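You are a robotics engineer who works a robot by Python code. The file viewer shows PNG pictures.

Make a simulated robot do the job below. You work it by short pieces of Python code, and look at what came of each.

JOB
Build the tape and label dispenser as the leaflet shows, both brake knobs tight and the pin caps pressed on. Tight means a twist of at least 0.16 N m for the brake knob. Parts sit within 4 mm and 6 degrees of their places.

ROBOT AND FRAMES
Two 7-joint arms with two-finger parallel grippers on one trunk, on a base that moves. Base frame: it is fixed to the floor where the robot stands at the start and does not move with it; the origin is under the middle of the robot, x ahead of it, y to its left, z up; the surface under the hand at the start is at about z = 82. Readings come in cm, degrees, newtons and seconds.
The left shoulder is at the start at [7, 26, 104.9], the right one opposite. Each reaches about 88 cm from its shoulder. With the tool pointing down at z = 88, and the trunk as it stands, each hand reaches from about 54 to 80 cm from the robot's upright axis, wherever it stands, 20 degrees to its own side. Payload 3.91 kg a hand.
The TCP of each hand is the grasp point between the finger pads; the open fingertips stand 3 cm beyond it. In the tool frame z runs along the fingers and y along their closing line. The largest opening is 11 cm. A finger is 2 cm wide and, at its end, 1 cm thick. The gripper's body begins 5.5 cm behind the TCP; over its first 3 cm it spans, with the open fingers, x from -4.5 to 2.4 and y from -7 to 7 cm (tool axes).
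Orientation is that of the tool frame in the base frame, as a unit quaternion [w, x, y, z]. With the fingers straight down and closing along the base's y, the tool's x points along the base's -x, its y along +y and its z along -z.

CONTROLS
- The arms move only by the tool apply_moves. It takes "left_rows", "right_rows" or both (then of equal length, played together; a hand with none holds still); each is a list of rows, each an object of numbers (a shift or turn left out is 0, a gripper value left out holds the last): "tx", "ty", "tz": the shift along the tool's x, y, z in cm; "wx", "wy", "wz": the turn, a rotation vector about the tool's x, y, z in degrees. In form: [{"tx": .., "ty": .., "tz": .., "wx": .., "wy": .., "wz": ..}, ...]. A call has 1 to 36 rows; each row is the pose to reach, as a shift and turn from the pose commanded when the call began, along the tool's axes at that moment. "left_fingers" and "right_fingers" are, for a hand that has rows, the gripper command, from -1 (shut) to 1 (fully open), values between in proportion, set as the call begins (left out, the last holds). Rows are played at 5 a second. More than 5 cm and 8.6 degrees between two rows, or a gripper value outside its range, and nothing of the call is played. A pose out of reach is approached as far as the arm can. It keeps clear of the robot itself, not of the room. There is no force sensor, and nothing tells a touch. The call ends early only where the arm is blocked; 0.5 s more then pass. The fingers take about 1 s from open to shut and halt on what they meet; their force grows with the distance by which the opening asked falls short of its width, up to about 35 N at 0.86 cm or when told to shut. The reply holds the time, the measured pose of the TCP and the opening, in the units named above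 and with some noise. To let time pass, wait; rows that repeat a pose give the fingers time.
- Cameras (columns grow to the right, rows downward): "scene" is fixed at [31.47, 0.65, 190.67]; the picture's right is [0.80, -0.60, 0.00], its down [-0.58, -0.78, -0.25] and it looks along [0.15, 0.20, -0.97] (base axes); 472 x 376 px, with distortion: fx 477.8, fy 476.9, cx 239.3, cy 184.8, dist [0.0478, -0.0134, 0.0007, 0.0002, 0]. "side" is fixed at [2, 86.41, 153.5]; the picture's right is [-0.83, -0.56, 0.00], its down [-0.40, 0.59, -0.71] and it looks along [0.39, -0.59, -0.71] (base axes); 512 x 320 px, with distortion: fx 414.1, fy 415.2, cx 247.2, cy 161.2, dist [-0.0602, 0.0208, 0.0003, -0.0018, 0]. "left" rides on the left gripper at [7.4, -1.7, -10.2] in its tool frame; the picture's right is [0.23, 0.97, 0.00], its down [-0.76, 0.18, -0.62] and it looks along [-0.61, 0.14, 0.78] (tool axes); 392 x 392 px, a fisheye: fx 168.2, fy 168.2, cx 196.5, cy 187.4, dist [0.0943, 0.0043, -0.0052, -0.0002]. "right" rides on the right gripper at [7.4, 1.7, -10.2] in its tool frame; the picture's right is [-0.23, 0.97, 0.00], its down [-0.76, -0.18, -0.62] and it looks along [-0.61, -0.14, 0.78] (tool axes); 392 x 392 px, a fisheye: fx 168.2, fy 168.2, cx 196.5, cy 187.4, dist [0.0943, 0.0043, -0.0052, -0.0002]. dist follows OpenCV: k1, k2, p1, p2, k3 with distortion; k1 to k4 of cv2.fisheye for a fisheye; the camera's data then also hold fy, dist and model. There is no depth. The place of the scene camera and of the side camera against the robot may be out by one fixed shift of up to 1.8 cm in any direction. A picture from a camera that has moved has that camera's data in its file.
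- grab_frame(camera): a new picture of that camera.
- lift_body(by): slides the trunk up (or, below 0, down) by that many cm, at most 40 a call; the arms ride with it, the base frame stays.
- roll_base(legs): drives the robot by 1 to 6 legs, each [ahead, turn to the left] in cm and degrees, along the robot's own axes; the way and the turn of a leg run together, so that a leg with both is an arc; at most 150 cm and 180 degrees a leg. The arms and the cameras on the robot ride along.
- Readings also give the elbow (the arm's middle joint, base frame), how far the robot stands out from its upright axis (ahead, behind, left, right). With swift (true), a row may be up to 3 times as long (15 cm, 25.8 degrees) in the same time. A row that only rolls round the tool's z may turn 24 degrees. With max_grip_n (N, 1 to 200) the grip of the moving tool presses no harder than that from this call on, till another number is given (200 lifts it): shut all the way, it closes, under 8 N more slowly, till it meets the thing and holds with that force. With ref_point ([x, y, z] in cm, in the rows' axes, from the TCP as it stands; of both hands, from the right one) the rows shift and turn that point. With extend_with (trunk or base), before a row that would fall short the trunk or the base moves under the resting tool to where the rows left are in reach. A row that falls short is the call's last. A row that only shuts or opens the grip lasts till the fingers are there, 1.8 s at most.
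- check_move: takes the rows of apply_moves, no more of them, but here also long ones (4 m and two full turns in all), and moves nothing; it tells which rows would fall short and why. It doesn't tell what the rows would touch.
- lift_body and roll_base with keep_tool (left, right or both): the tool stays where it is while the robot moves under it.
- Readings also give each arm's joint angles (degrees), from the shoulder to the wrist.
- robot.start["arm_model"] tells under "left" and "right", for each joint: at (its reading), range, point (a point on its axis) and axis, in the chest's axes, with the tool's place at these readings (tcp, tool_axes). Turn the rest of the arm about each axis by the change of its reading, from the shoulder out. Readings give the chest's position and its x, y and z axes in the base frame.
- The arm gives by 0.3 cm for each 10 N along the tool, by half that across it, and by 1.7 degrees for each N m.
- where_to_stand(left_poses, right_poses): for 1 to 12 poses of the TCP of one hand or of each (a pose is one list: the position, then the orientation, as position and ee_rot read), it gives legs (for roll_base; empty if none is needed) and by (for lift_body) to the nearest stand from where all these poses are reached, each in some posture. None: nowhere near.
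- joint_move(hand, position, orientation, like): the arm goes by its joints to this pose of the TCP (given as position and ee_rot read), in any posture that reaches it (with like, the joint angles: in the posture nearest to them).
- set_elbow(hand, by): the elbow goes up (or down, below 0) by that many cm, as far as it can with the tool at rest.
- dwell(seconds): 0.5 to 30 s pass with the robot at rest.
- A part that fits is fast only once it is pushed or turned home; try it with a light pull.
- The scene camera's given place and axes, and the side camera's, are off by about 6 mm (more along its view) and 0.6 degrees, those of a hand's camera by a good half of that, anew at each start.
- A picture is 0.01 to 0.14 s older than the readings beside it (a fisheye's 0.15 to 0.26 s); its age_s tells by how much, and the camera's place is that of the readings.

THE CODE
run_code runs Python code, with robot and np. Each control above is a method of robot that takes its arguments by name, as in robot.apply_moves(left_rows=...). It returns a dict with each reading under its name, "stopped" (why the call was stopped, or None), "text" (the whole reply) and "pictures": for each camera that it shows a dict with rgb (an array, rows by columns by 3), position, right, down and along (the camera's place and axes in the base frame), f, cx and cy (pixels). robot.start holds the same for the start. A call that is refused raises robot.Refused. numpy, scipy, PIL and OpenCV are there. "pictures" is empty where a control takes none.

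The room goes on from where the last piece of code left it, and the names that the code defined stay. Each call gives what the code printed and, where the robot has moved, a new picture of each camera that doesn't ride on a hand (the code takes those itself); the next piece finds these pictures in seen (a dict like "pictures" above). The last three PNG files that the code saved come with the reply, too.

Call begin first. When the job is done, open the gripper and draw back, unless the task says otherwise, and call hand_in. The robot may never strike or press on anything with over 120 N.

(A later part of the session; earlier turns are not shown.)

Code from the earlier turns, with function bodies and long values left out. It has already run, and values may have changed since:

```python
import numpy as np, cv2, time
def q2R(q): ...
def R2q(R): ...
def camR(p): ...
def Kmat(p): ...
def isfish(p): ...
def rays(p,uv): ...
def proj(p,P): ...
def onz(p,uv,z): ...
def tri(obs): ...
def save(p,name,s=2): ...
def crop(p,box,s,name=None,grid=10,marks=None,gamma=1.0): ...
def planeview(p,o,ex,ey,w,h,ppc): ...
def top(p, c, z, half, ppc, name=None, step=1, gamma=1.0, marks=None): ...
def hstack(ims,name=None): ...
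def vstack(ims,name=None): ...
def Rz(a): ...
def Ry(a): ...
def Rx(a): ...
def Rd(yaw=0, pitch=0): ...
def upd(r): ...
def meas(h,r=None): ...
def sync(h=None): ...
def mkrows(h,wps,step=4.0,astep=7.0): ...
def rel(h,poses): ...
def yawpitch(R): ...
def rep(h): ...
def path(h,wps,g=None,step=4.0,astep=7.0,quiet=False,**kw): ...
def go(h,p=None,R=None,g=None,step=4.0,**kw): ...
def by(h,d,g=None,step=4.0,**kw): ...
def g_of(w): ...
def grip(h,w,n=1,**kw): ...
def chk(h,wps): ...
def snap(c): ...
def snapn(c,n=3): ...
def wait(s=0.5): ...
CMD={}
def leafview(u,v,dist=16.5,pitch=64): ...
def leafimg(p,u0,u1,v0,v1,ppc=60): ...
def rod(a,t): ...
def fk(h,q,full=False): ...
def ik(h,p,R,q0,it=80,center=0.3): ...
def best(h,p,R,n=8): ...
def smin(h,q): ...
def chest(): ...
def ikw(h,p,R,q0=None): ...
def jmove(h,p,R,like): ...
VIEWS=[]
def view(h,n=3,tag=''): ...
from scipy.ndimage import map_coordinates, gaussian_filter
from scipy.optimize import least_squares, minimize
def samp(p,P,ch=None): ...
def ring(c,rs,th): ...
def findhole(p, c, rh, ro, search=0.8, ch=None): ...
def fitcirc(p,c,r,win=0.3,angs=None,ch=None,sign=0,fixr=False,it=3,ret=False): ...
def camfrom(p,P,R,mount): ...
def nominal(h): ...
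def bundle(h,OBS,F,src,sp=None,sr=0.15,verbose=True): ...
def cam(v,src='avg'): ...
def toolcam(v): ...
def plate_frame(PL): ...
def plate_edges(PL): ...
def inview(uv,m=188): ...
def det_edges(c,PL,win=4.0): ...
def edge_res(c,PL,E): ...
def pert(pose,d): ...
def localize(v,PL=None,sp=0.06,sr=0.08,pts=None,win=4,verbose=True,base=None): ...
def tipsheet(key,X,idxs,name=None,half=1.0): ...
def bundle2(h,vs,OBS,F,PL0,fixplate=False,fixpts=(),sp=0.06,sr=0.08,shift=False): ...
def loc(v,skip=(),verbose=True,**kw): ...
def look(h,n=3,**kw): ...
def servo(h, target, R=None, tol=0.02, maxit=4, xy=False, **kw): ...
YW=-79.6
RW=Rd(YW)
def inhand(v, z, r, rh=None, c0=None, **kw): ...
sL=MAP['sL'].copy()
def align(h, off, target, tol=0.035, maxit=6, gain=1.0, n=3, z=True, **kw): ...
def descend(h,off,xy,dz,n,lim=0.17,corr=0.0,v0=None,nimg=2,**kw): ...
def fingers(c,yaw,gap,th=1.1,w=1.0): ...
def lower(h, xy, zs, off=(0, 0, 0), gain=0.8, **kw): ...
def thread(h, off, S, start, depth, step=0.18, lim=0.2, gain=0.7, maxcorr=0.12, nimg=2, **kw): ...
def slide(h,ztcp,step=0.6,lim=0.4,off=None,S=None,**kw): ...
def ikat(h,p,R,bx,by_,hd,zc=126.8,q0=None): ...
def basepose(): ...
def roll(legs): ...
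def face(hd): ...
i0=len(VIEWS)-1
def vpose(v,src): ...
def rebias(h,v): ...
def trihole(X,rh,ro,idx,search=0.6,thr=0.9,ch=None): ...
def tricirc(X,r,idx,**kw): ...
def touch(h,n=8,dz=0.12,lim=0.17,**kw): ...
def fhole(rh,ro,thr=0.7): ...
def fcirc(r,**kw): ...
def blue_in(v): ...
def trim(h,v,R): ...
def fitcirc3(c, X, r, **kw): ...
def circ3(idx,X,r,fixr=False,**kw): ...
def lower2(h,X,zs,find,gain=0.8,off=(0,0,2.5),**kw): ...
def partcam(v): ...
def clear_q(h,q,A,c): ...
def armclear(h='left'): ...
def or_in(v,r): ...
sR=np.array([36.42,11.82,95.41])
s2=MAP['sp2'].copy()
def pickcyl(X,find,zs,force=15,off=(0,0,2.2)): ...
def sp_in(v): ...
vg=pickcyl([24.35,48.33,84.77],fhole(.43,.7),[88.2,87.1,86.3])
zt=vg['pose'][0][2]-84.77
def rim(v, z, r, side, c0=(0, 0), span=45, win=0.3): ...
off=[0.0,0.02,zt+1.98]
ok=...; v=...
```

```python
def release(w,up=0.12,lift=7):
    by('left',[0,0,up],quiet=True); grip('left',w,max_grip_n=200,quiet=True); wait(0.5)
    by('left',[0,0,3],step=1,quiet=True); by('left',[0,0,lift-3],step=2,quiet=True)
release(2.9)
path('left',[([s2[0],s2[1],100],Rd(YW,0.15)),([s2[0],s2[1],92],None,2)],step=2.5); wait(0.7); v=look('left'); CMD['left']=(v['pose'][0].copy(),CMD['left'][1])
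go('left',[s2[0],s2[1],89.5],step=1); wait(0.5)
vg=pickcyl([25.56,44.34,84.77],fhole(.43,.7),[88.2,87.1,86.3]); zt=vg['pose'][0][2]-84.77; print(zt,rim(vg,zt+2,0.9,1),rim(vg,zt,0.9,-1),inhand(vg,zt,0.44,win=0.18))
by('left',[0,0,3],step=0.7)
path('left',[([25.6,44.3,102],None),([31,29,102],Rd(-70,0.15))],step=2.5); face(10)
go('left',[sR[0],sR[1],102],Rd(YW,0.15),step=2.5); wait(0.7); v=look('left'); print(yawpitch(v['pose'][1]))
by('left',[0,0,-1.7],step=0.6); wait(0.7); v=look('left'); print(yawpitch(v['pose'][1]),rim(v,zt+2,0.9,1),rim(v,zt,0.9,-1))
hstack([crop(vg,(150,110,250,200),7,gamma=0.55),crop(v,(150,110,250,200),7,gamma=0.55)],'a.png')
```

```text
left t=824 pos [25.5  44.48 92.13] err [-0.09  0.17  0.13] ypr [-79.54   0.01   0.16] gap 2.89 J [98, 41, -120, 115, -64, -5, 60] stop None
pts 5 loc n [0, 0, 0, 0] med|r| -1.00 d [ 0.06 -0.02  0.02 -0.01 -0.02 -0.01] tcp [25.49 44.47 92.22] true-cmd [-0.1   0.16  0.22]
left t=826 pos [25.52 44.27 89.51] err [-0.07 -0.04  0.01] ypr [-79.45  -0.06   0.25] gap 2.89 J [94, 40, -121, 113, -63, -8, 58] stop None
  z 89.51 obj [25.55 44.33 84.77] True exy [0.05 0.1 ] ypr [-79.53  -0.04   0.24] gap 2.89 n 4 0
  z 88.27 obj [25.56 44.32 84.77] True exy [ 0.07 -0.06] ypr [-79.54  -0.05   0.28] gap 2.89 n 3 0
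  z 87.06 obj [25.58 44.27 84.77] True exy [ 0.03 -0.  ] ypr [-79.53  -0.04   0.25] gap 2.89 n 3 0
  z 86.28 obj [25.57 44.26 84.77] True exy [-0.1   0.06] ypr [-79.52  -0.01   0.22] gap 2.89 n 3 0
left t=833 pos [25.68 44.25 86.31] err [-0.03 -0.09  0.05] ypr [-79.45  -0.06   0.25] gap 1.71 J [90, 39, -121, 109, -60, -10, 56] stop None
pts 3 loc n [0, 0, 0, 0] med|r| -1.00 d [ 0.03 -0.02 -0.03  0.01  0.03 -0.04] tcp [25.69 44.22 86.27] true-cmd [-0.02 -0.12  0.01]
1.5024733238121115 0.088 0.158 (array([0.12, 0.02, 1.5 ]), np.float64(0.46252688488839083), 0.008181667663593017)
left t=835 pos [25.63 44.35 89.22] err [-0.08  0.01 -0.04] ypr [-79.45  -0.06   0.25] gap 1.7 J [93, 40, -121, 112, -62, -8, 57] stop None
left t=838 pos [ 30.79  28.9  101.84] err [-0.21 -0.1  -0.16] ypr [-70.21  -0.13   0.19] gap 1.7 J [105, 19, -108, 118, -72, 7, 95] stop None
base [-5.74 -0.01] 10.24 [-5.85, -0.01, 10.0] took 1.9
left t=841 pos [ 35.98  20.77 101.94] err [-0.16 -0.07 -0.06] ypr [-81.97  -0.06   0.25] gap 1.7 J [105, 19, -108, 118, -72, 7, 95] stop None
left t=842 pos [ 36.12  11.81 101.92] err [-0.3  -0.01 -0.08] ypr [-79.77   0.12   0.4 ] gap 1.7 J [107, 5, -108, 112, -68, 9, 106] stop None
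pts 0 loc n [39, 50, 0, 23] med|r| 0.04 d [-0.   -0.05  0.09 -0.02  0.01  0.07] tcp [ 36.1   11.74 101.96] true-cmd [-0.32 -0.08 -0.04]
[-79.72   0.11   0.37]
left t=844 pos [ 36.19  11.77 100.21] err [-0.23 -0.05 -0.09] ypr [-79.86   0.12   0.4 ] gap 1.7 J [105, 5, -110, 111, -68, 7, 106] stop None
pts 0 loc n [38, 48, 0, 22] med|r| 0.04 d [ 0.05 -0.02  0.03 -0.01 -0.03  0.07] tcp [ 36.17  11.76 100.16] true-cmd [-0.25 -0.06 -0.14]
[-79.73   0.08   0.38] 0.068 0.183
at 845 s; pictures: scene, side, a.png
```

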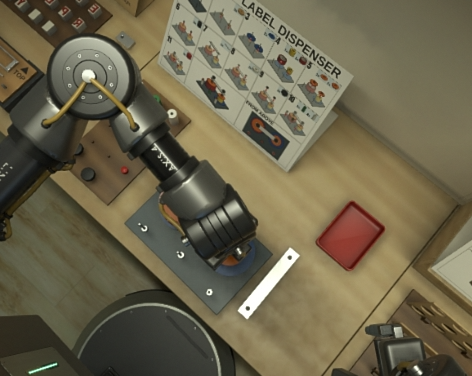

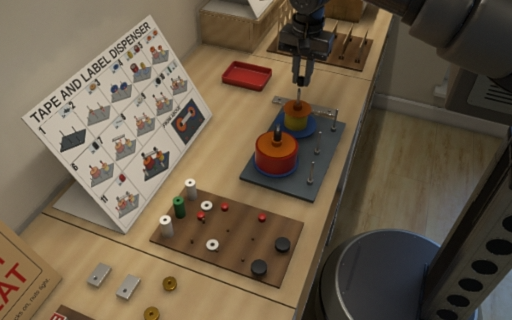

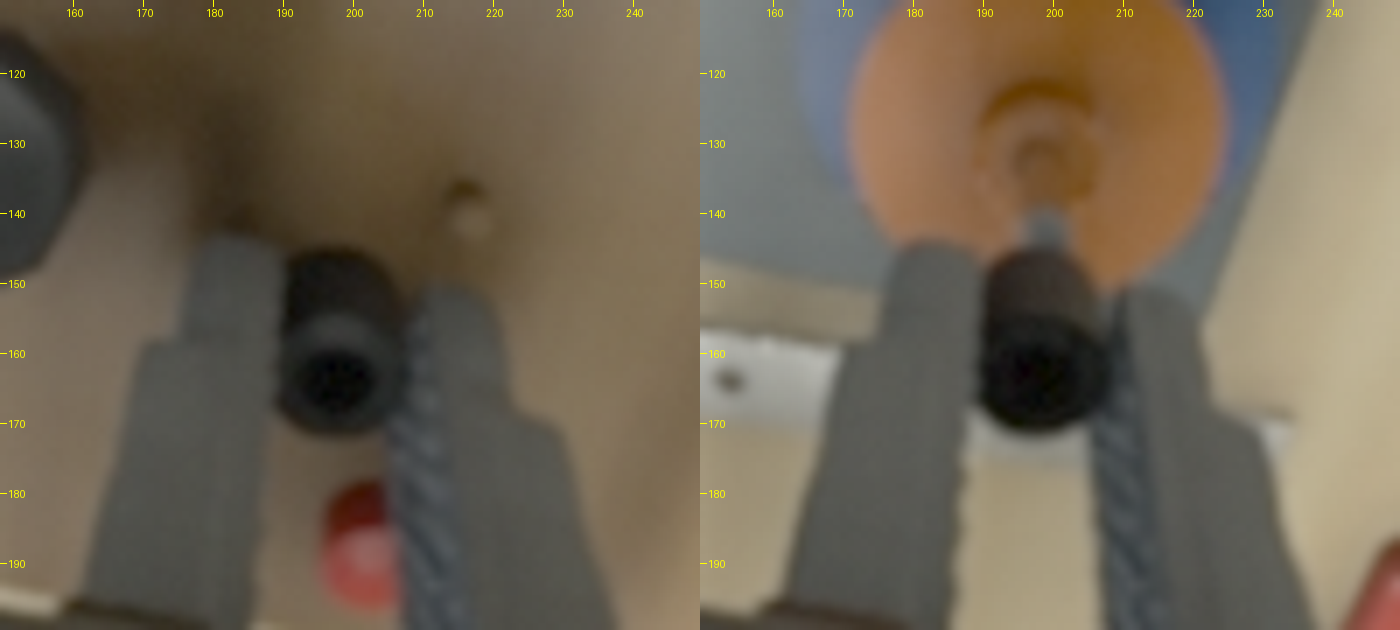

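```python
off=[0.12,0.02,zt+1.98]
v,ok=thread('left',off,sR,0.8,2.4)
if ok: v,ok=slide('left',91.05+off[2]+0.25,off=off,S=sR)
if ok: v,ok=touch('left',n=7,dz=0.1,lim=0.12)
zb=v['pose'][0][2]-off[2]; print('bottom',zb,rim(v,zt+2,0.9,1),rim(v,zt,0.9,-1)); crop(v,(130,90,270,210),6,'a.png',gamma=0.6)
if ok and abs(zb-91.05)<0.15: release(4.2,lift=8)
```

```text
h 0.87 lag 0.00 exy [ 0.18 -0.04] ypr [-79.71   0.11   0.42] gap 1.7 n 0 110
  h 0.72 lag 0.03 exy [-0.05 -0.07] ypr [-79.69   0.13   0.36] gap 1.7 n 0 108
  h 0.46 lag -0.06 exy [-0.08  0.13] ypr [-79.71   0.11   0.36] gap 1.7 n 0 105
  h 0.26 lag -0.08 exy [-0.01  0.08] ypr [-79.72   0.11   0.39] gap 1.7 n 0 107
  h 0.23 lag -0.07 exy [0.05 0.03] ypr [-79.71   0.1    0.39] gap 1.7 n 0 106
  h 0.23 lag -0.05 exy [0.05 0.03] ypr [-79.7    0.09   0.39] gap 1.7 n 0 106
  h 0.08 lag -0.01 exy [-0.09 -0.06] ypr [-79.69   0.09   0.35] gap 1.7 n 0 106
  h 0.07 lag -0.02 exy [-0.09 -0.05] ypr [-79.7    0.1    0.35] gap 1.7 n 0 105
  h 0.06 lag -0.03 exy [-0.02  0.04] ypr [-79.69   0.11   0.37] gap 1.7 n 0 107
  h -0.05 lag 0.04 exy [ 0.06 -0.02] ypr [-79.7    0.14   0.39] gap 1.7 n 0 104
  h -0.28 lag -0.01 exy [-0.01 -0.07] ypr [-79.7    0.13   0.38] gap 1.7 n 0 103
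  h -0.51 lag -0.06 exy [0.04 0.03] ypr [-79.72   0.1    0.38] gap 1.7 n 0 103
  h -0.63 lag 0.00 exy [-0.06 -0.04] ypr [-79.71   0.14   0.38] gap 1.7 n 0 104
  h -0.87 lag -0.06 exy [-0.09 -0.04] ypr [-79.71   0.12   0.38] gap 1.7 n 0 105
  h -0.97 lag 0.02 exy [-0.01 -0.05] ypr [-79.75   0.14   0.42] gap 1.7 n 0 102
  h -1.10 lag 0.07 exy [-0.04 -0.05] ypr [-79.72   0.11   0.38] gap 1.7 n 0 105
  h -1.37 lag -0.02 exy [-0.07 -0.05] ypr [-79.72   0.12   0.38] gap 1.7 n 0 103
  h -1.52 lag 0.01 exy [0.04 0.01] ypr [-79.75   0.09   0.4 ] gap 1.7 n 0 101
  h -1.52 lag 0.19 exy [0.05 0.02] ypr [-79.74   0.09   0.49] gap 1.7 n 0 100
  h -1.95 lag -0.06 exy [-0.09  0.02] ypr [-79.75   0.09   0.31] gap 1.7 n 0 102
  h -2.16 lag -0.09 exy [-0.02 -0.02] ypr [-79.73   0.09   0.39] gap 1.7 n 0 102
  h -2.31 lag -0.05 exy [0.02 0.08] ypr [-79.74   0.04   0.36] gap 1.7 n 0 99
  h -2.43 lag -0.08 exy [0.01 0.04] ypr [-79.69  -0.24   0.09] gap 1.7 n 0 98
  tcp [36.4  11.63 96.01] lag 0.15 gap 1.7
  tcp [36.36 11.66 95.29] lag 0.02 gap 1.7
  tcp [36.37 11.65 94.85] lag 0.08 gap 1.7
  z 94.76 cmd 94.87 lag 0.00 n 0 96 gap 1.7
  z 94.67 cmd 94.77 lag 0.01 n 0 96 gap 1.7
  z 94.55 cmd 94.67 lag -0.00 n 0 94 gap 1.7
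  z 94.51 cmd 94.57 lag 0.05 n 0 94 gap 1.7
  z 94.50 cmd 94.47 lag 0.15 n 0 94 gap 1.7
bottom 91.02136567959245 0.073 -0.048
at 885 s; pictures: scene, side, a.png
```

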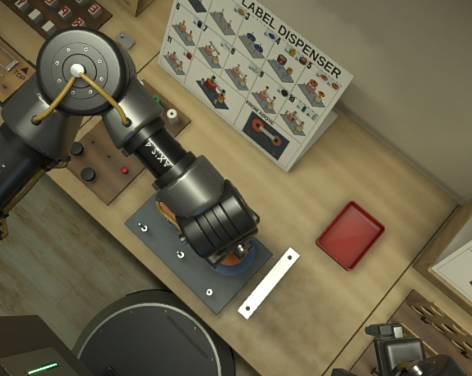

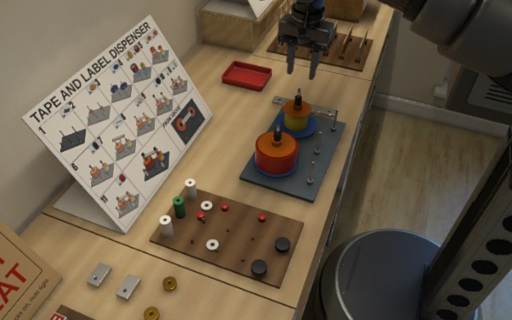

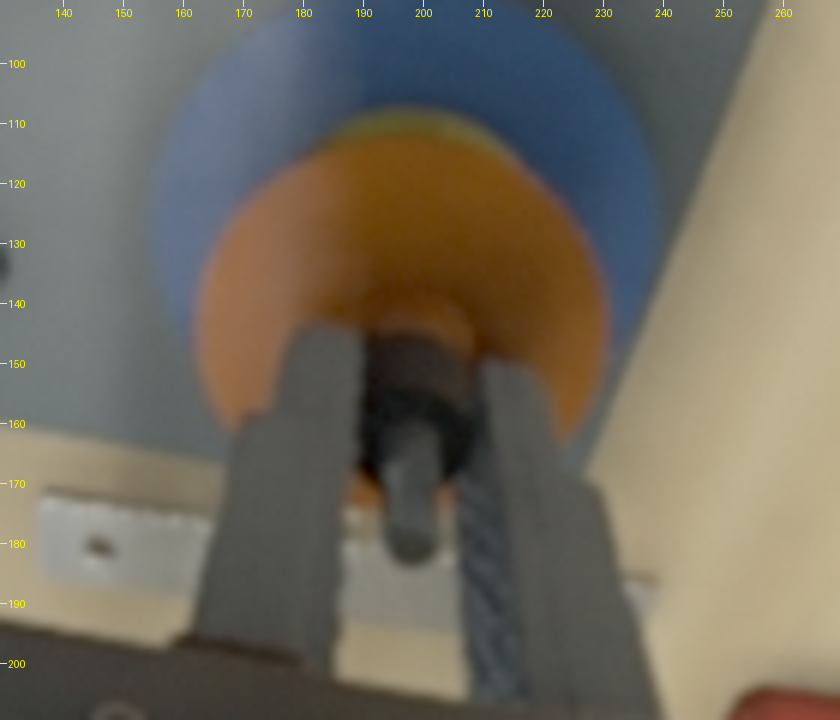

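```python
go('left',[37,16,104],Rd(-120),step=3); face(-15)
bc=np.array([39.36,1.43,82.6]); BY=13.2-180
i1=len(VIEWS)
path('left',[([bc[0]-1,bc[1]-2,102],Rd(BY)),([bc[0]-7,bc[1]-3,93],Rd(BY))],step=2.5,g=g_of(3.9)); wait(0.7); v=look('left'); rebias('left',v)
go('left',[bc[0]-1,bc[1]-1,95],Rd(BY),step=2); wait(0.7); v=look('left')
go('left',[bc[0]+1,bc[1]-5,95],Rd(BY+70),step=2); wait(0.7); v=look('left')
I=[i0+1,i0+2,i0+4]+list(range(i1,i1+3))
h1=trihole(np.array([46.42,3.08,82.6]),.48,1.0,I); h2=trihole(np.array([32.3,-0.23,82.6]),.48,1.0,I); print(np.linalg.norm((h1-h2)[:2]))
for i in range(i1,i1+3):
    c=cam(VIEWS[i]); a=fitcirc(c,np.r_[h1[:2],82.6],0.48,win=0.2); b=fitcirc(c,np.r_[h2[:2],82.6],0.48,win=0.2); print(a,b,np.linalg.norm(a[0]-b[0]))
hstack([top(cam(VIEWS[i]),(39.4,1.4),82.6,(10,5),45,gamma=1.0) for i in range(i1,i1+3)],'a.png')
```

```text
left t=886 pos [ 36.72  16.03 103.85] err [-0.28  0.03 -0.15] ypr [-120.41   -0.07   -0.36] gap 4.23 J [111, 11, -111, 114, -67, 12, 61] stop None
base [-5.7   0.09] -14.64 [-5.33, -0.03, -14.6] took 2.1
left t=889 pos [ 39.55  -3.3  103.81] err [-0.19  0.05 -0.19] ypr [-145.2    -0.33    0.1 ] gap 4.23 J [110, 11, -111, 114, -67, 11, 62] stop None
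left t=892 pos [32.14 -1.49 92.71] err [-0.22  0.08 -0.29] ypr [-167.03   -0.32    0.27] gap 3.9 J [97, 6, -118, 124, -63, -9, 51] stop None
pts 0 loc n [2, 53, 0, 39] med|r| 0.04 d [-0.02 -0.01 -0.01  0.01  0.02 -0.03] tcp [32.13 -1.46 92.71] true-cmd [-0.23  0.11 -0.29]
left t=894 pos [38.44  0.31 94.97] err [ 0.08 -0.12 -0.03] ypr [-166.67    0.1    -0.13] gap 3.9 J [102, 13, -118, 117, -62, -1, 39] stop None
pts 0 loc n [38, 62, 5, 30] med|r| 0.05 d [-0.07 -0.02 -0.03  0.03  0.02  0.02] tcp [38.35  0.27 95.01] true-cmd [-0.01 -0.16  0.01]
left t=898 pos [40.43 -3.72 95.19] err [ 0.07 -0.15  0.19] ypr [-96.89  -0.08  -0.09] gap 3.9 J [98, 10, -112, 108, -68, 1, 104] stop None
pts 0 loc n [14, 12, 0, 32] med|r| 0.05 d [-0.06  0.06 -0.03  0.01  0.02  0.  ] tcp [40.36 -3.61 95.14] true-cmd [ 0.   -0.04  0.14]
[46.44  3.09 82.63] [0.037, 0.055, 0.029, 0.014]
[32.33 -0.23 82.56] [0.036, 0.034, 0.01, 0.007]
14.499264823765106
(array([46.51,  3.08, 82.6 ]), np.float64(0.5272334517001989), 0.014666673708799371) (array([32.4 , -0.21, 82.6 ]), np.float64(0.4580270929135545), 0.008376963110345415) 14.484520120189783
(array([46.4 ,  3.05, 82.6 ]), np.float64(0.4637666717095206), 0.003515028793414865) (array([32.34, -0.21, 82.6 ]), np.float64(0.42866146332234295), 0.0042164054133099205) 14.427579162201846
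(array([46.41,  3.08, 82.6 ]), np.float64(0.4605229849371251), 0.0032252544307334874) (array([32.36, -0.21, 82.6 ]), np.float64(0.44807900637196457), 0.006111321639154427) 14.428619488246152
at 899 s; pictures: scene, side, a.png
```

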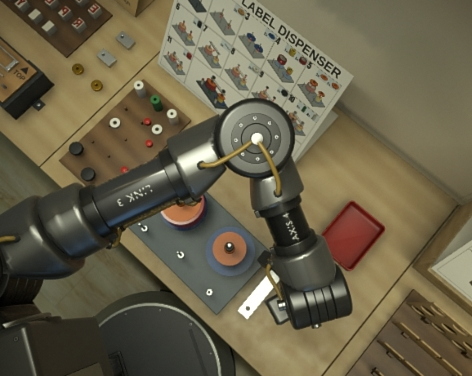

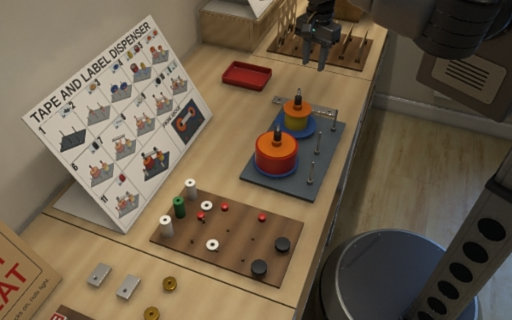

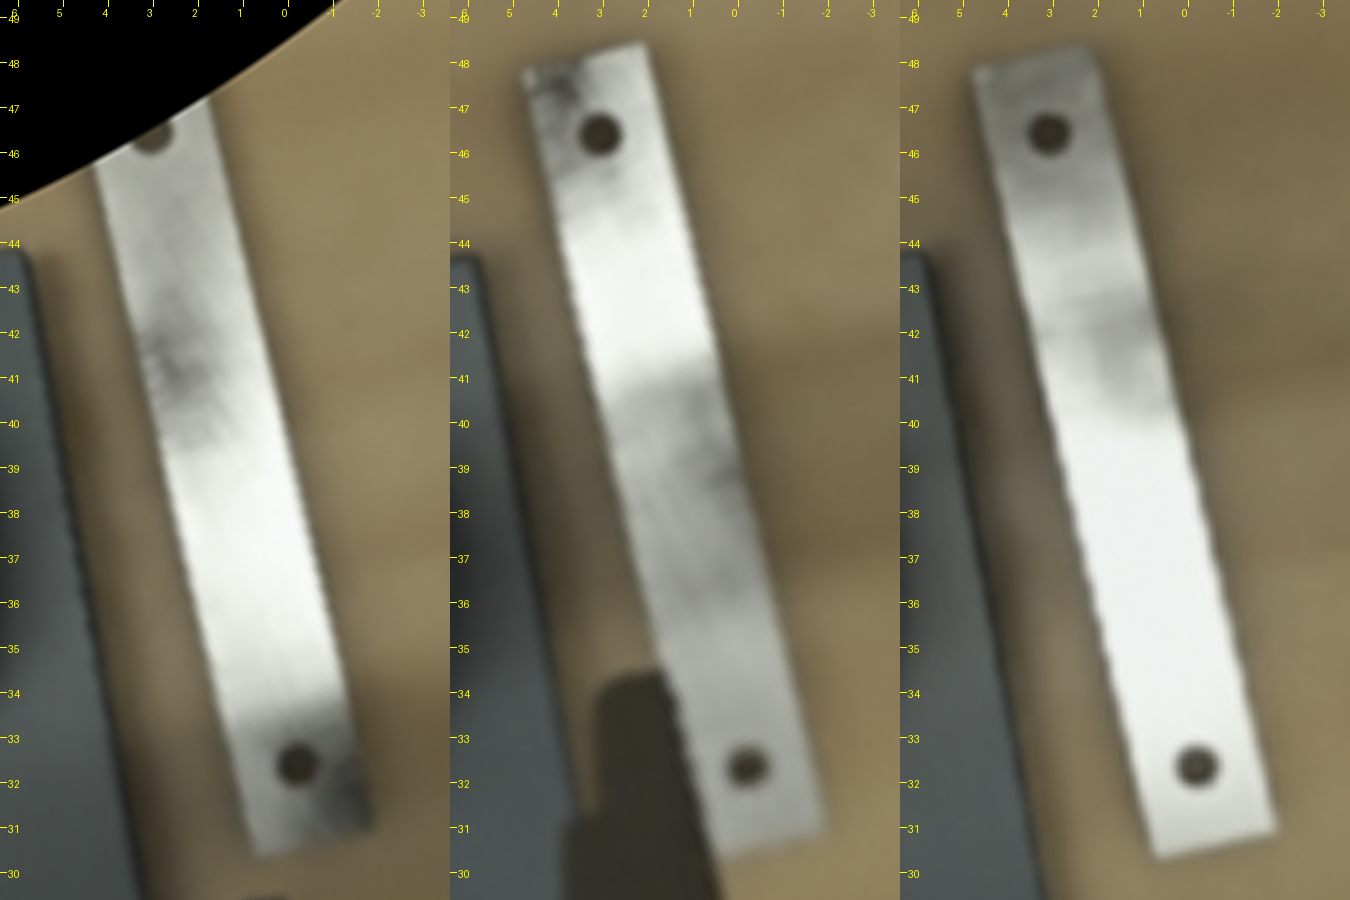

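```python
h1=np.array([46.40,3.07,82.62]); h2=np.array([32.36,-0.21,82.62]); bc=(h1+h2)/2; BY=np.degrees(np.arctan2(*(h1-h2)[[1,0]]))-180; print(bc,BY)
RBAR=Rd(BY)
path('left',[([bc[0],bc[1]-1,95],RBAR),([bc[0],bc[1]-0.1,90],RBAR,1.5)],step=2); wait(0.7); v=look('left'); print(yawpitch(v['pose'][1]))
def fbar(c,X):
    x,sc=findhole(c,h1,.47,1.0,0.5); return x-h1+bc, sc>0.8
v,X=lower2('left',bc,[88,86.6,85.8,85.35],fbar,off=(0,0,2.7))
v,ok=touch('left',n=6,dz=0.1,lim=0.14)
crop(v,(90,10,310,220),5,'a.png',gamma=0.8)
```

```text
[39.38  1.43 82.62] -166.85049792646058
left t=902 pos [39.42  1.26 89.95] err [ 0.04 -0.07 -0.05] ypr [-166.79   -0.03   -0.23] gap 3.9 J [95, 14, -122, 113, -59, -6, 33] stop None
pts 0 loc n [34, 30, 0, 4] med|r| 0.05 d [-0.03 -0.   -0.02 -0.01 -0.01 -0.  ] tcp [39.33  1.25 90.03] true-cmd [-0.05 -0.08  0.03]
[-166.81   -0.12   -0.14]
  z 90.03 obj [39.38  1.42 82.62] True exy [0.04 0.16] ypr [-166.82   -0.11   -0.14] gap 3.9 n 0 68
  z 88.14 obj [39.41  1.39 82.62] True exy [-0.1  -0.08] ypr [-166.83   -0.14   -0.14] gap 3.9 n 0 35
  z 86.57 obj [39.42  1.4  82.62] True exy [-0.   -0.03] ypr [-166.83   -0.12   -0.18] gap 3.9 n 0 27
  z 85.73 obj [39.41  1.41 82.62] True exy [ 0.01 -0.04] ypr [-166.85   -0.09   -0.2 ] gap 3.9 n 0 32
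  z 85.38 obj [39.43  1.37 82.62] True exy [ 0.   -0.04] ypr [-166.82   -0.11   -0.15] gap 3.9 n 0 23
  z 85.29 cmd 85.18 lag 0.02 n 0 23 gap 3.9
  z 85.20 cmd 85.08 lag 0.02 n 0 23 gap 3.9
  z 85.04 cmd 84.98 lag -0.04 n 0 16 gap 3.9
  z 85.07 cmd 84.88 lag 0.10 n 0 24 gap 3.92
  z 85.05 cmd 84.78 lag 0.18 n 0 20 gap 3.88
at 917 s; pictures: scene, side, a.png
```

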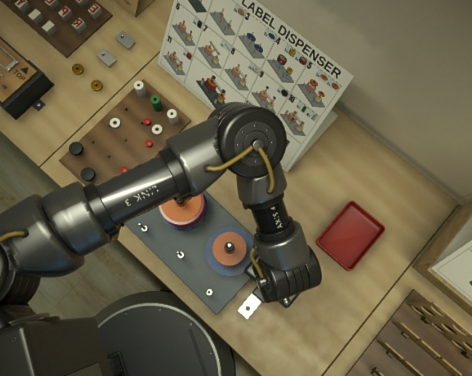

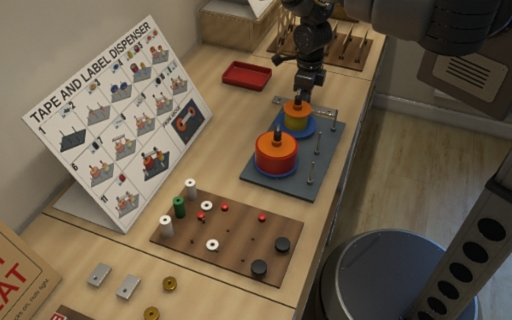

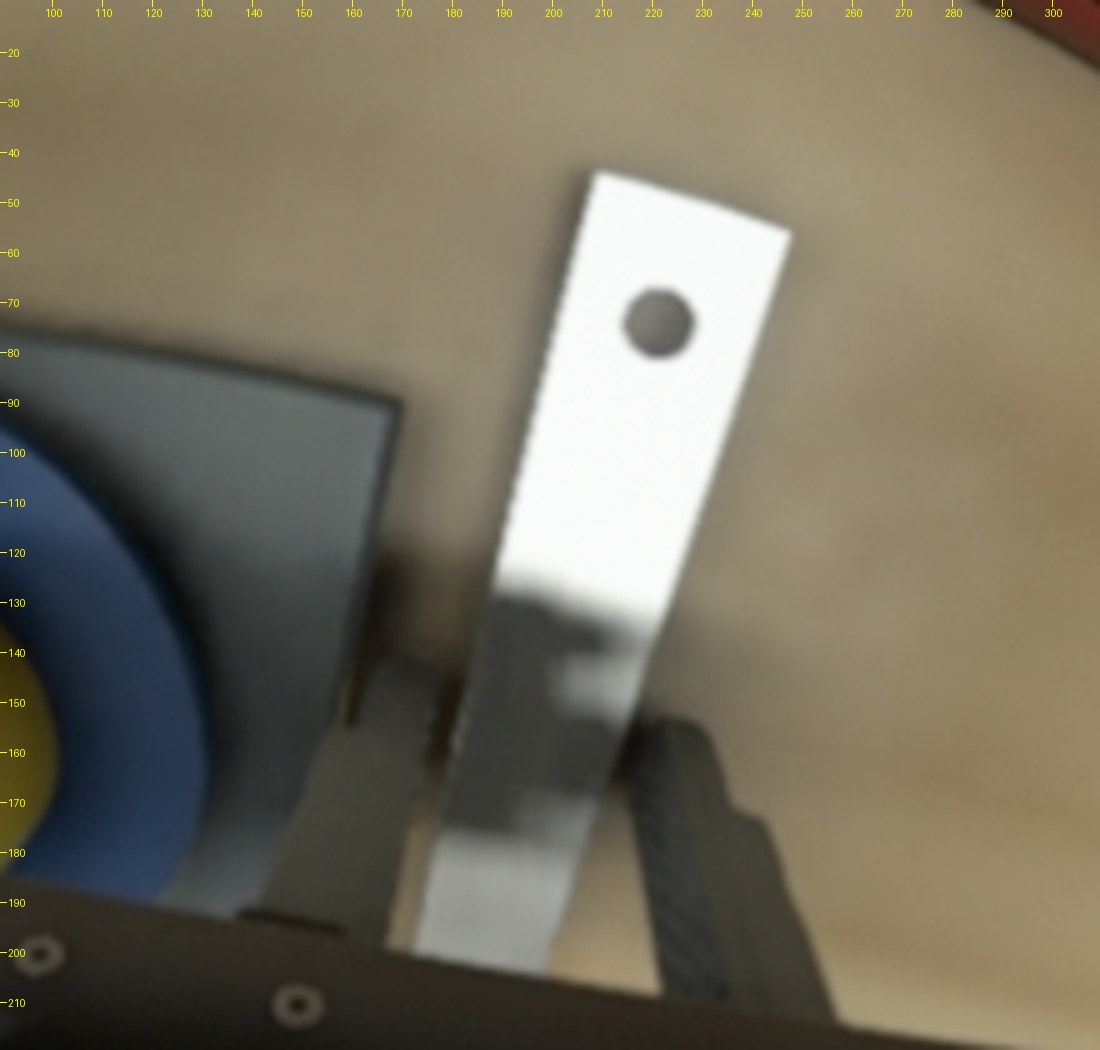

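```python
by('left',[0,0,0.24],quiet=True); wait(0.5)
grip('left',0,max_grip_n=30); v=look('left'); vg=v; zt=v['pose'][0][2]-82.63; print('zt',zt,yawpitch(v['pose'][1]))
def bar_in(v):
    tc=toolcam(v); hc,r_,e=fitcirc(tc,[7.2,0,zt],0.47,win=0.25); out=[]
    ys=np.linspace(-0.35,0.35,57)
    for s in (1,-1):
        xs=np.r_[np.arange(1.6,8.6,0.25),np.arange(-4.6,-2.6,0.25)]; E=[]
        for x in xs:
            P=np.c_[np.full(57,x),s*(1.4+ys),np.full(57,zt)]
            G=np.sqrt(sum(np.gradient(gaussian_filter(samp(tc,P,e_),3,mode='nearest'))**2 for e_ in np.eye(3))); W=np.clip(G-0.6*G.max(),0,None); E.append(s*(1.4+(W*ys).sum()/W.sum()))
        E=np.array(E); f=least_squares(lambda p:p[0]+p[1]*xs-E,[s*1.4,0],loss='cauchy',f_scale=0.01); out.append((f.x[0],np.degrees(f.x[1]),np.median(np.abs(f.fun))))
    print('hole',hc,round(r_,3),'edges (y0,deg,res)',np.round(out,3).tolist()); return hc,out
bar_in(v)
by('left',[0,0,1.5],step=0.4); v=look('left'); bar_in(v)
by('left',[0,-0.5,6],step=1.2); v=look('left'); bar_in(v)
hstack([crop(vg,(130,30,270,220),5,gamma=0.8),crop(v,(130,30,270,220),5,gamma=0.8)],'a.png')
```

```text
left t=918 pos [39.55  1.27 85.05] err [ 0.21 -0.07  0.03] ypr [-166.79   -0.01   -0.11] gap 2.74 J [89, 13, -124, 107, -57, -10, 29] stop None
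pts 0 loc n [22, 0, 0, 1] med|r| 0.09 d [-0.   -0.03 -0.   -0.   -0.   -0.  ] tcp [39.46  1.29 85.1 ] true-cmd [ 0.12 -0.05  0.08]
zt 2.4685325053500122 [-166.83   -0.02   -0.19]
hole [7.22 0.05 2.47] 0.494 edges (y0,deg,res) [[1.433, 0.112, 0.004], [-1.369, 0.171, 0.007]]
left t=920 pos [39.42  1.27 86.55] err [ 0.08 -0.07  0.03] ypr [-166.79   -0.01   -0.11] gap 2.74 J [91, 13, -123, 109, -58, -10, 30] stop None
pts 0 loc n [22, 4, 0, 0] med|r| 0.05 d [0.01 0.   0.02 0.01 0.01 0.01] tcp [39.39  1.38 86.57] true-cmd [0.04 0.05 0.06]
hole [7.22 0.05 2.47] 0.485 edges (y0,deg,res) [[1.432, 0.131, 0.005], [-1.377, 0.177, 0.008]]
left t=922 pos [39.47  0.95 92.59] err [0.13 0.11 0.07] ypr [-166.79   -0.01   -0.11] gap 2.74 J [98, 14, -120, 114, -61, -4, 35] stop None
pts 0 loc n [37, 33, 3, 20] med|r| 0.07 d [-0.06 -0.03  0.03  0.    0.02  0.02] tcp [39.43  0.87 92.61] true-cmd [0.09 0.03 0.1 ]
hole [7.22 0.04 2.47] 0.513 edges (y0,deg,res) [[1.429, 0.085, 0.005], [-1.365, 0.307, 0.012]]
at 923 s; pictures: scene, side, a.png
```

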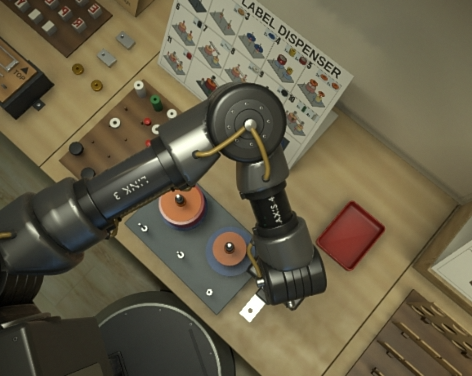

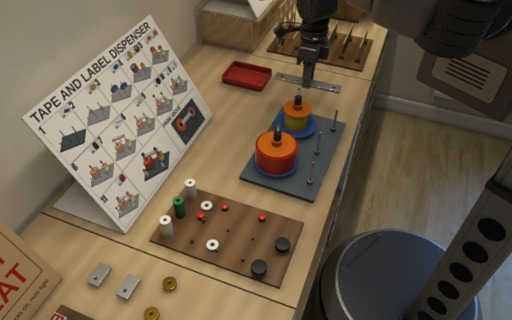

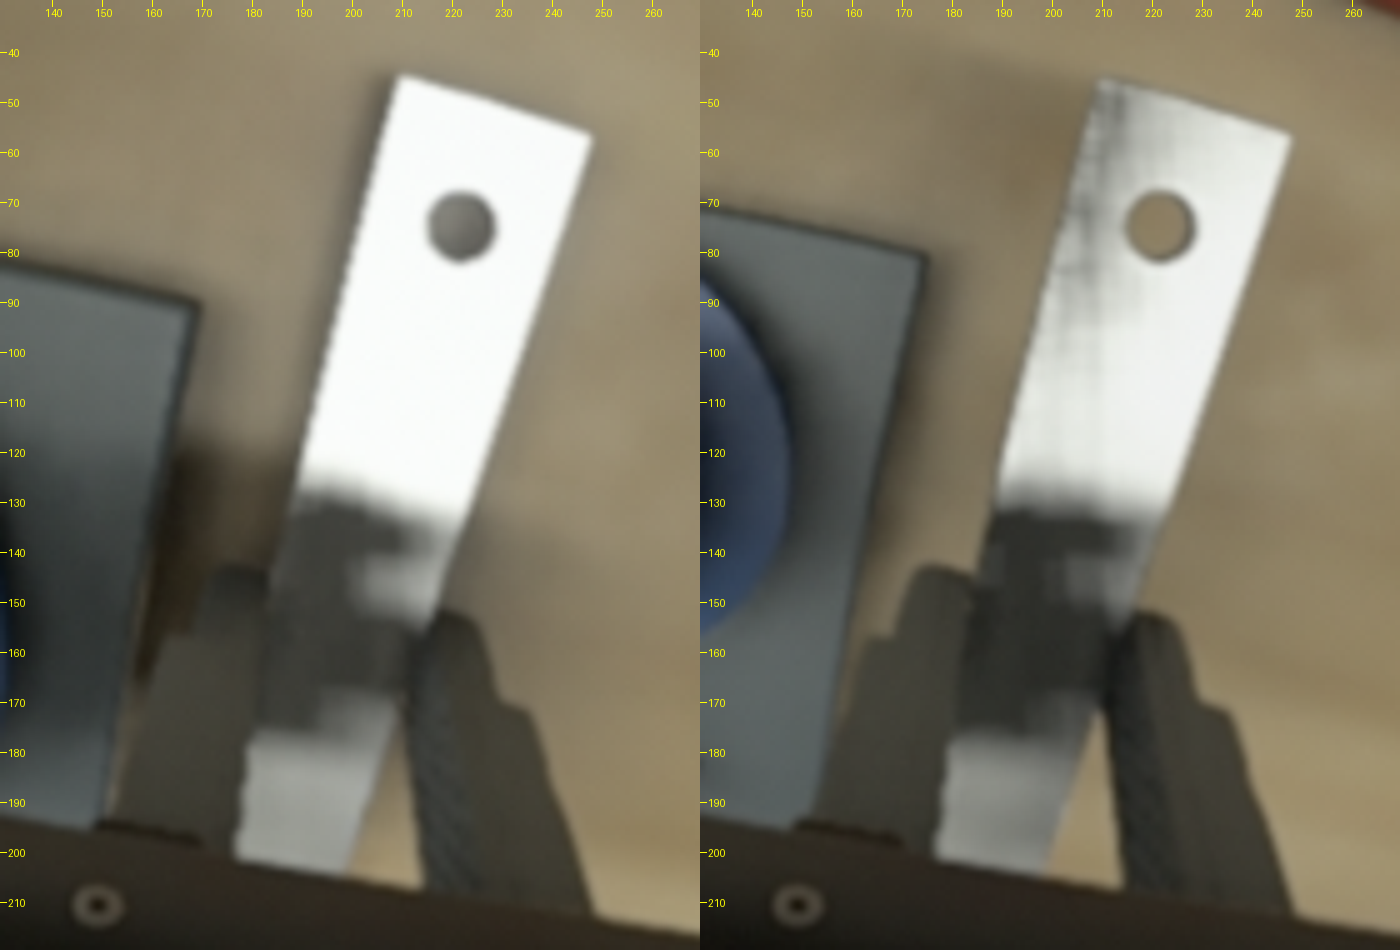

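```python
go('left',[39.4,0.5,104],step=2); go('left',[39.4,2,104],Rd(-125),step=2); face(10)
SM=(sL+sR)/2; YB=np.degrees(np.arctan2(*(sL-sR)[[1,0]]))-180+0.14; print(SM,YB)
go('left',[SM[0],SM[1],102.5],Rd(YB),step=2); wait(1); v=look('left'); print(yawpitch(v['pose'][1]))
oN=np.array([7.22,0.05,zt+0.58]); oF=np.array([-7.18,0.012,zt+0.58]); off=(oN+oF)/2
def bar_state(n=2):
    v=look('left',n,verbose=False); P,R=v['pose']; a=sL-(P+R@oN); b=sR-(P+R@oF); ypr=yawpitch(R)
    print('  near e',a,'far e',b,'ypr',ypr,'lag %.2f'%(P[2]-CMD['left'][0][2]),'gap',v['gap'],'n',len(v['E'])); return v,a,b,ypr
for k in range(5):
    v,a,b,ypr=bar_state(); e=(a+b)/2; dy=YB-ypr[0]; dp=0-ypr[1]
    tgt=max(0.9,-e[2]-1.2)
    go('left',CMD['left'][0]+[0.8*e[0],0.8*e[1],e[2]+tgt],Rz(0.7*dy*(abs(dy)>0.1))@CMD['left'][1]@Ry(0.6*dp*(abs(dp)>0.15)*-1),quiet=True,step=0.6); wait(0.5)
v,a,b,ypr=bar_state(3); bar_in(v)
crop(v,(110,20,290,220),6,'a.png',gamma=0.8,marks=proj(cam(v),[sL,sR]))
```

```text
left t=924 pos [ 39.47   0.46 104.13] err [ 0.07 -0.04  0.13] ypr [-166.79   -0.01   -0.11] gap 2.74 J [112, 16, -113, 120, -66, 10, 40] stop None
left t=926 pos [ 39.39   1.9  104.11] err [-0.01 -0.1   0.11] ypr [-125.08    0.05   -0.15] gap 2.74 J [112, 18, -112, 122, -67, 10, 81] stop None
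base [-5.68  0.  ] 10.4 [-5.96, -0.45, 10.2] took 2.1
left t=929 pos [ 34.46  20.6  104.03] err [-0.   -0.36  0.03] ypr [-100.14   -0.32   -0.03] gap 2.74 J [112, 18, -112, 122, -67, 10, 81] stop None
[35.12 18.89 95.41] -79.4715744623354
left t=930 pos [ 35.14  18.76 102.57] err [ 0.02 -0.13  0.07] ypr [-79.61  -0.07   0.09] gap 2.74 J [108, 15, -111, 119, -68, 8, 102] stop None
pts 0 loc n [7, 69, 42, 15] med|r| 0.06 d [ 0.04 -0.03 -0.02 -0.   -0.    0.02] tcp [ 35.06  18.74 102.59] true-cmd [-0.06 -0.15  0.09]
[-79.68   0.02   0.29]
  near e [-0.01  0.1  -4.14] far e [ 0.04  0.14 -4.13] ypr [-79.67   0.     0.27] lag 0.09 gap 2.74 n 133
  near e [ 0.1  -0.04 -2.91] far e [ 0.15 -0.   -2.89] ypr [-79.69  -0.02   0.24] lag 0.05 gap 2.74 n 156
  near e [ 0.05  0.01 -1.71] far e [-0.03  0.02 -1.61] ypr [-79.16  -0.39  -0.13] lag 0.02 gap 2.74 n 152
  near e [-0.    0.05 -0.86] far e [ 0.04  0.09 -0.86] ypr [-79.65   0.     0.26] lag -0.02 gap 2.74 n 145
  near e [-0.04 -0.05 -0.98] far e [ 0.01 -0.01 -0.97] ypr [-79.65  -0.03   0.27] lag 0.05 gap 2.74 n 149
  near e [ 0.01 -0.04 -0.93] far e [-0.07 -0.03 -0.92] ypr [-79.16  -0.03   0.25] lag 0.08 gap 2.74 n 148
hole [7.23 0.06 2.47] 0.479 edges (y0,deg,res) [[1.438, 0.04, 0.011], [-1.379, -0.029, 0.019]]
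at 941 s; pictures: scene, side, a.png
```

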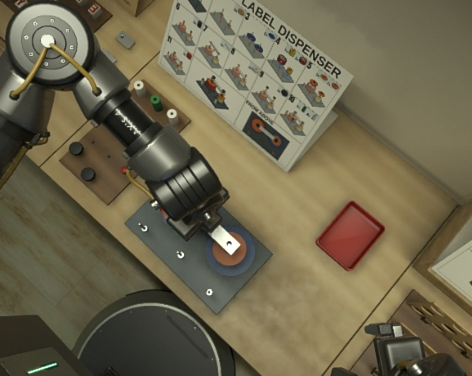

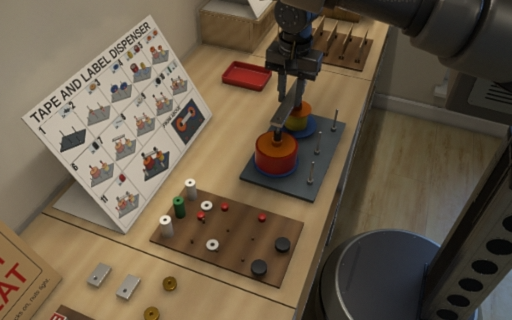

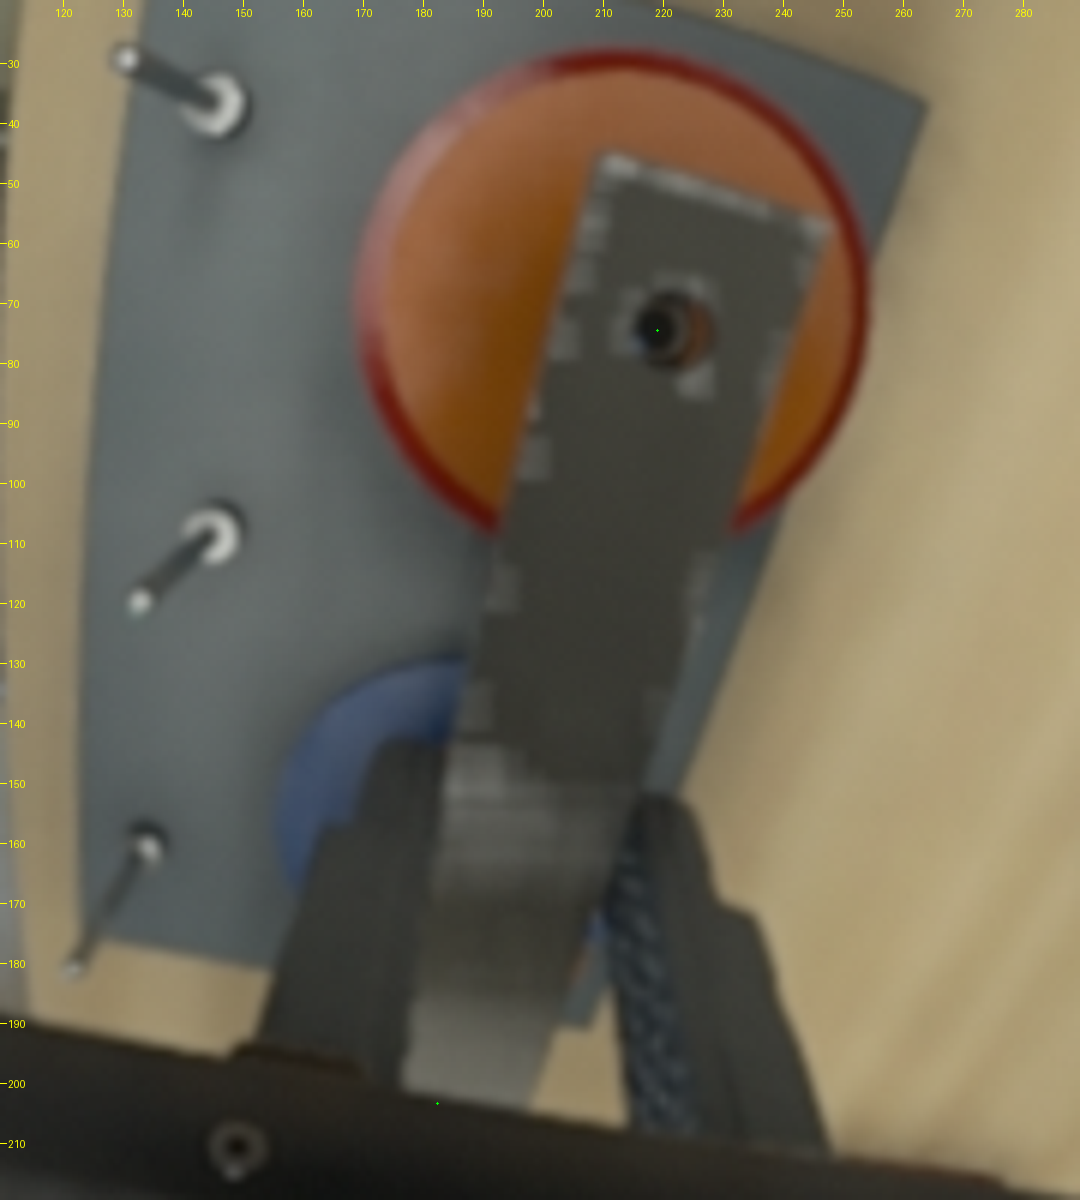

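```python
v,ok=thread('left',off,SM,0.8,2.1,step=0.16,lim=0.18)
bar_state(); bar_in(v)
crop(v,(110,20,290,220),5,'a.png',gamma=0.8)
```

```text
h 0.79 lag 0.00 exy [ 0.09 -0.02] ypr [-79.18   0.     0.28] gap 2.74 n 0 145
  h 0.63 lag 0.00 exy [-0.08 -0.04] ypr [-79.16  -0.01   0.26] gap 2.74 n 0 146
  h 0.48 lag 0.01 exy [-0.11 -0.04] ypr [-79.15  -0.01   0.25] gap 2.74 n 0 145
  h 0.33 lag 0.02 exy [ 0.02 -0.01] ypr [-79.16  -0.02   0.29] gap 2.74 n 0 141
  h 0.08 lag -0.07 exy [-0.02  0.06] ypr [-79.13  -0.02   0.23] gap 2.74 n 0 137
  h 0.04 lag 0.05 exy [-0.09 -0.04] ypr [-79.15   0.02   0.25] gap 2.74 n 0 139
  h -0.16 lag 0.01 exy [0.04 0.07] ypr [-79.22  -0.     0.33] gap 2.74 n 0 133
  h -0.35 lag -0.03 exy [ 0.05 -0.01] ypr [-79.3   -0.03   0.27] gap 2.74 n 0 134
  h -0.51 lag -0.03 exy [ 0.04 -0.  ] ypr [-79.15  -0.02   0.24] gap 2.74 n 0 133
  h -0.66 lag -0.01 exy [ 0.02 -0.  ] ypr [-79.15   0.02   0.27] gap 2.74 n 0 132
  h -0.80 lag 0.00 exy [0.04 0.08] ypr [-79.24   0.     0.32] gap 2.74 n 0 129
  h -1.01 lag -0.05 exy [0.04 0.01] ypr [-79.16  -0.04   0.27] gap 2.74 n 0 132
  h -1.17 lag -0.05 exy [0.03 0.01] ypr [-79.15  -0.01   0.28] gap 2.74 n 0 129
  h -1.32 lag -0.04 exy [0.   0.01] ypr [-79.17  -0.01   0.28] gap 2.74 n 0 127
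  h -1.44 lag 0.01 exy [ 0.03 -0.05] ypr [-79.15  -0.19   0.27] gap 2.74 n 0 130
  h -1.70 lag -0.09 exy [-0.07  0.01] ypr [-79.14  -0.01   0.23] gap 2.74 n 0 129
  h -1.83 lag -0.07 exy [-0.07  0.02] ypr [-79.19   0.01   0.23] gap 2.74 n 0 126
  h -1.92 lag 0.01 exy [-0.05 -0.03] ypr [-79.14  -0.01   0.26] gap 2.74 n 0 125
  h -2.04 lag 0.05 exy [0.03 0.07] ypr [-79.33   0.02   0.32] gap 2.74 n 0 125
  h -2.10 lag 0.05 exy [ 0.05 -0.03] ypr [-79.33  -0.03   0.35] gap 2.74 n 0 126
  near e [ 0.07 -0.04  2.09] far e [ 0.03 -0.02  2.1 ] ypr [-79.34  -0.02   0.35] lag 0.12 gap 2.74 n 127
hole [7.2  0.23 2.47] 0.489 edges (y0,deg,res) [[1.436, 0.241, 0.011], [-1.438, 0.41, 0.019]]
at 963 s; pictures: scene, side, a.png
```

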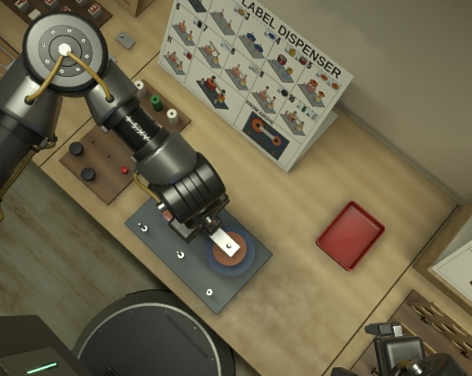

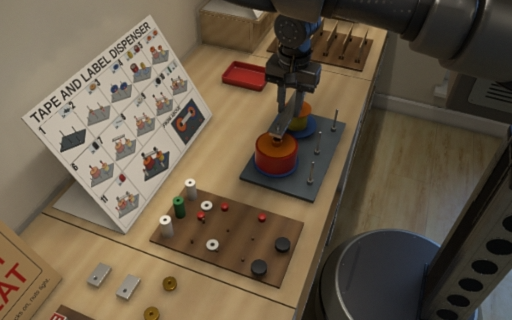

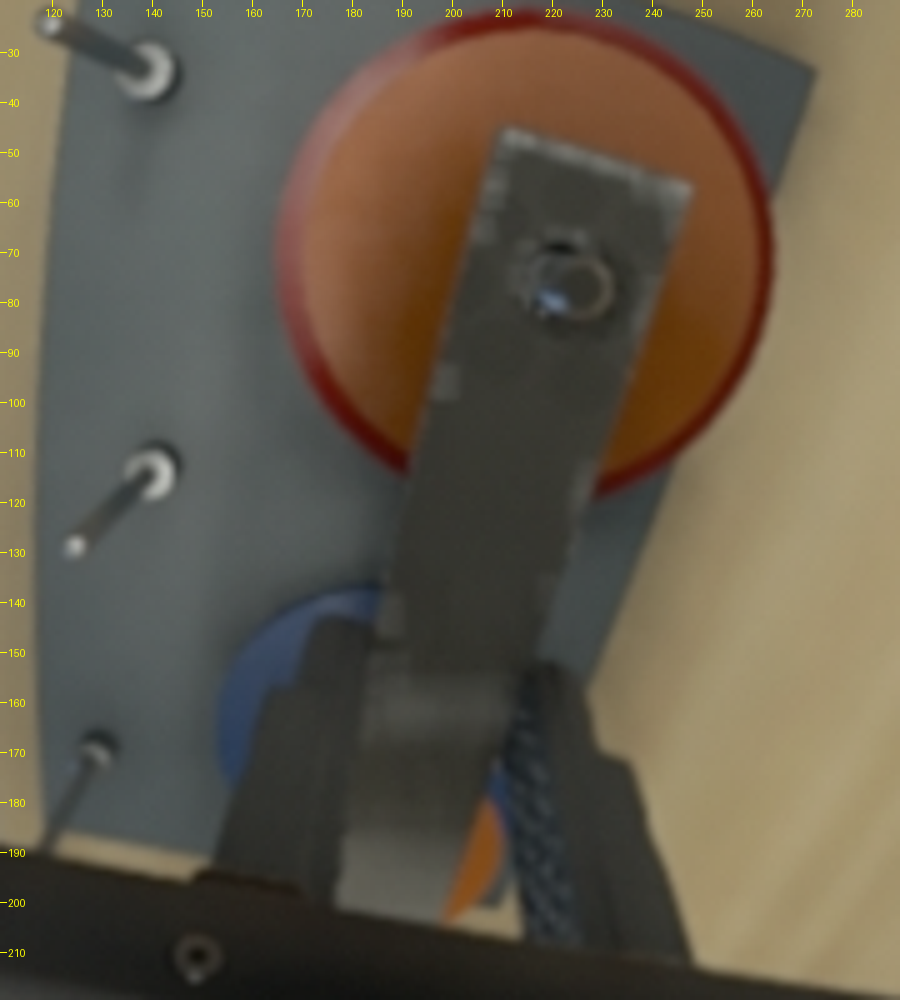

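```python
v,ok=touch('left',n=7,dz=0.1,lim=0.12); zb=v['pose'][0][2]-off[2]; print('bottom',zb)
if ok and abs(zb-93.03)<0.15:
    release(4.5,lift=6)
    i1=len(VIEWS)
    for p_,yaw in (([35,22,101],-20),([37,15,101],-30),([35,19,102],-165)):
        go('left',p_,Rd(yaw),step=3,quiet=True); wait(0.5); v=look('left')
    hstack([crop(VIEWS[i],(60,20,330,220),2,gamma=0.7) for i in range(i1,i1+3)],'a.png')
    D=snapn('side',4); crop(D,(230,75,350,195),9,'b.png',gamma=0.7)
```

```text
z 96.17 cmd 96.13 lag -0.09 n 0 120 gap 2.74
  z 96.17 cmd 96.03 lag 0.01 n 0 121 gap 2.74
  z 96.16 cmd 95.93 lag 0.10 n 0 122 gap 2.74
  z 96.16 cmd 95.83 lag 0.20 n 0 121 gap 2.74
bottom 93.11388014707045
pts 2 loc n [2, 70, 33, 21] med|r| 0.04 d [ 0.02  0.   -0.06  0.04 -0.02 -0.09] tcp [ 34.9   21.92 100.98] true-cmd [-0.1  -0.08 -0.02]
pts 1 loc n [28, 53, 9, 39] med|r| 0.04 d [ 0.01  0.03 -0.03  0.01  0.02 -0.04] tcp [ 37.08  15.   100.99] true-cmd [ 0.08 -0.   -0.01]
pts 0 loc n [70, 45, 25, 19] med|r| 0.05 d [ 0.01 -0.01 -0.06  0.   -0.01 -0.05] tcp [ 34.89  18.82 102.01] true-cmd [-0.11 -0.18  0.01]
at 981 s; pictures: scene, side, a.png, b.png
```

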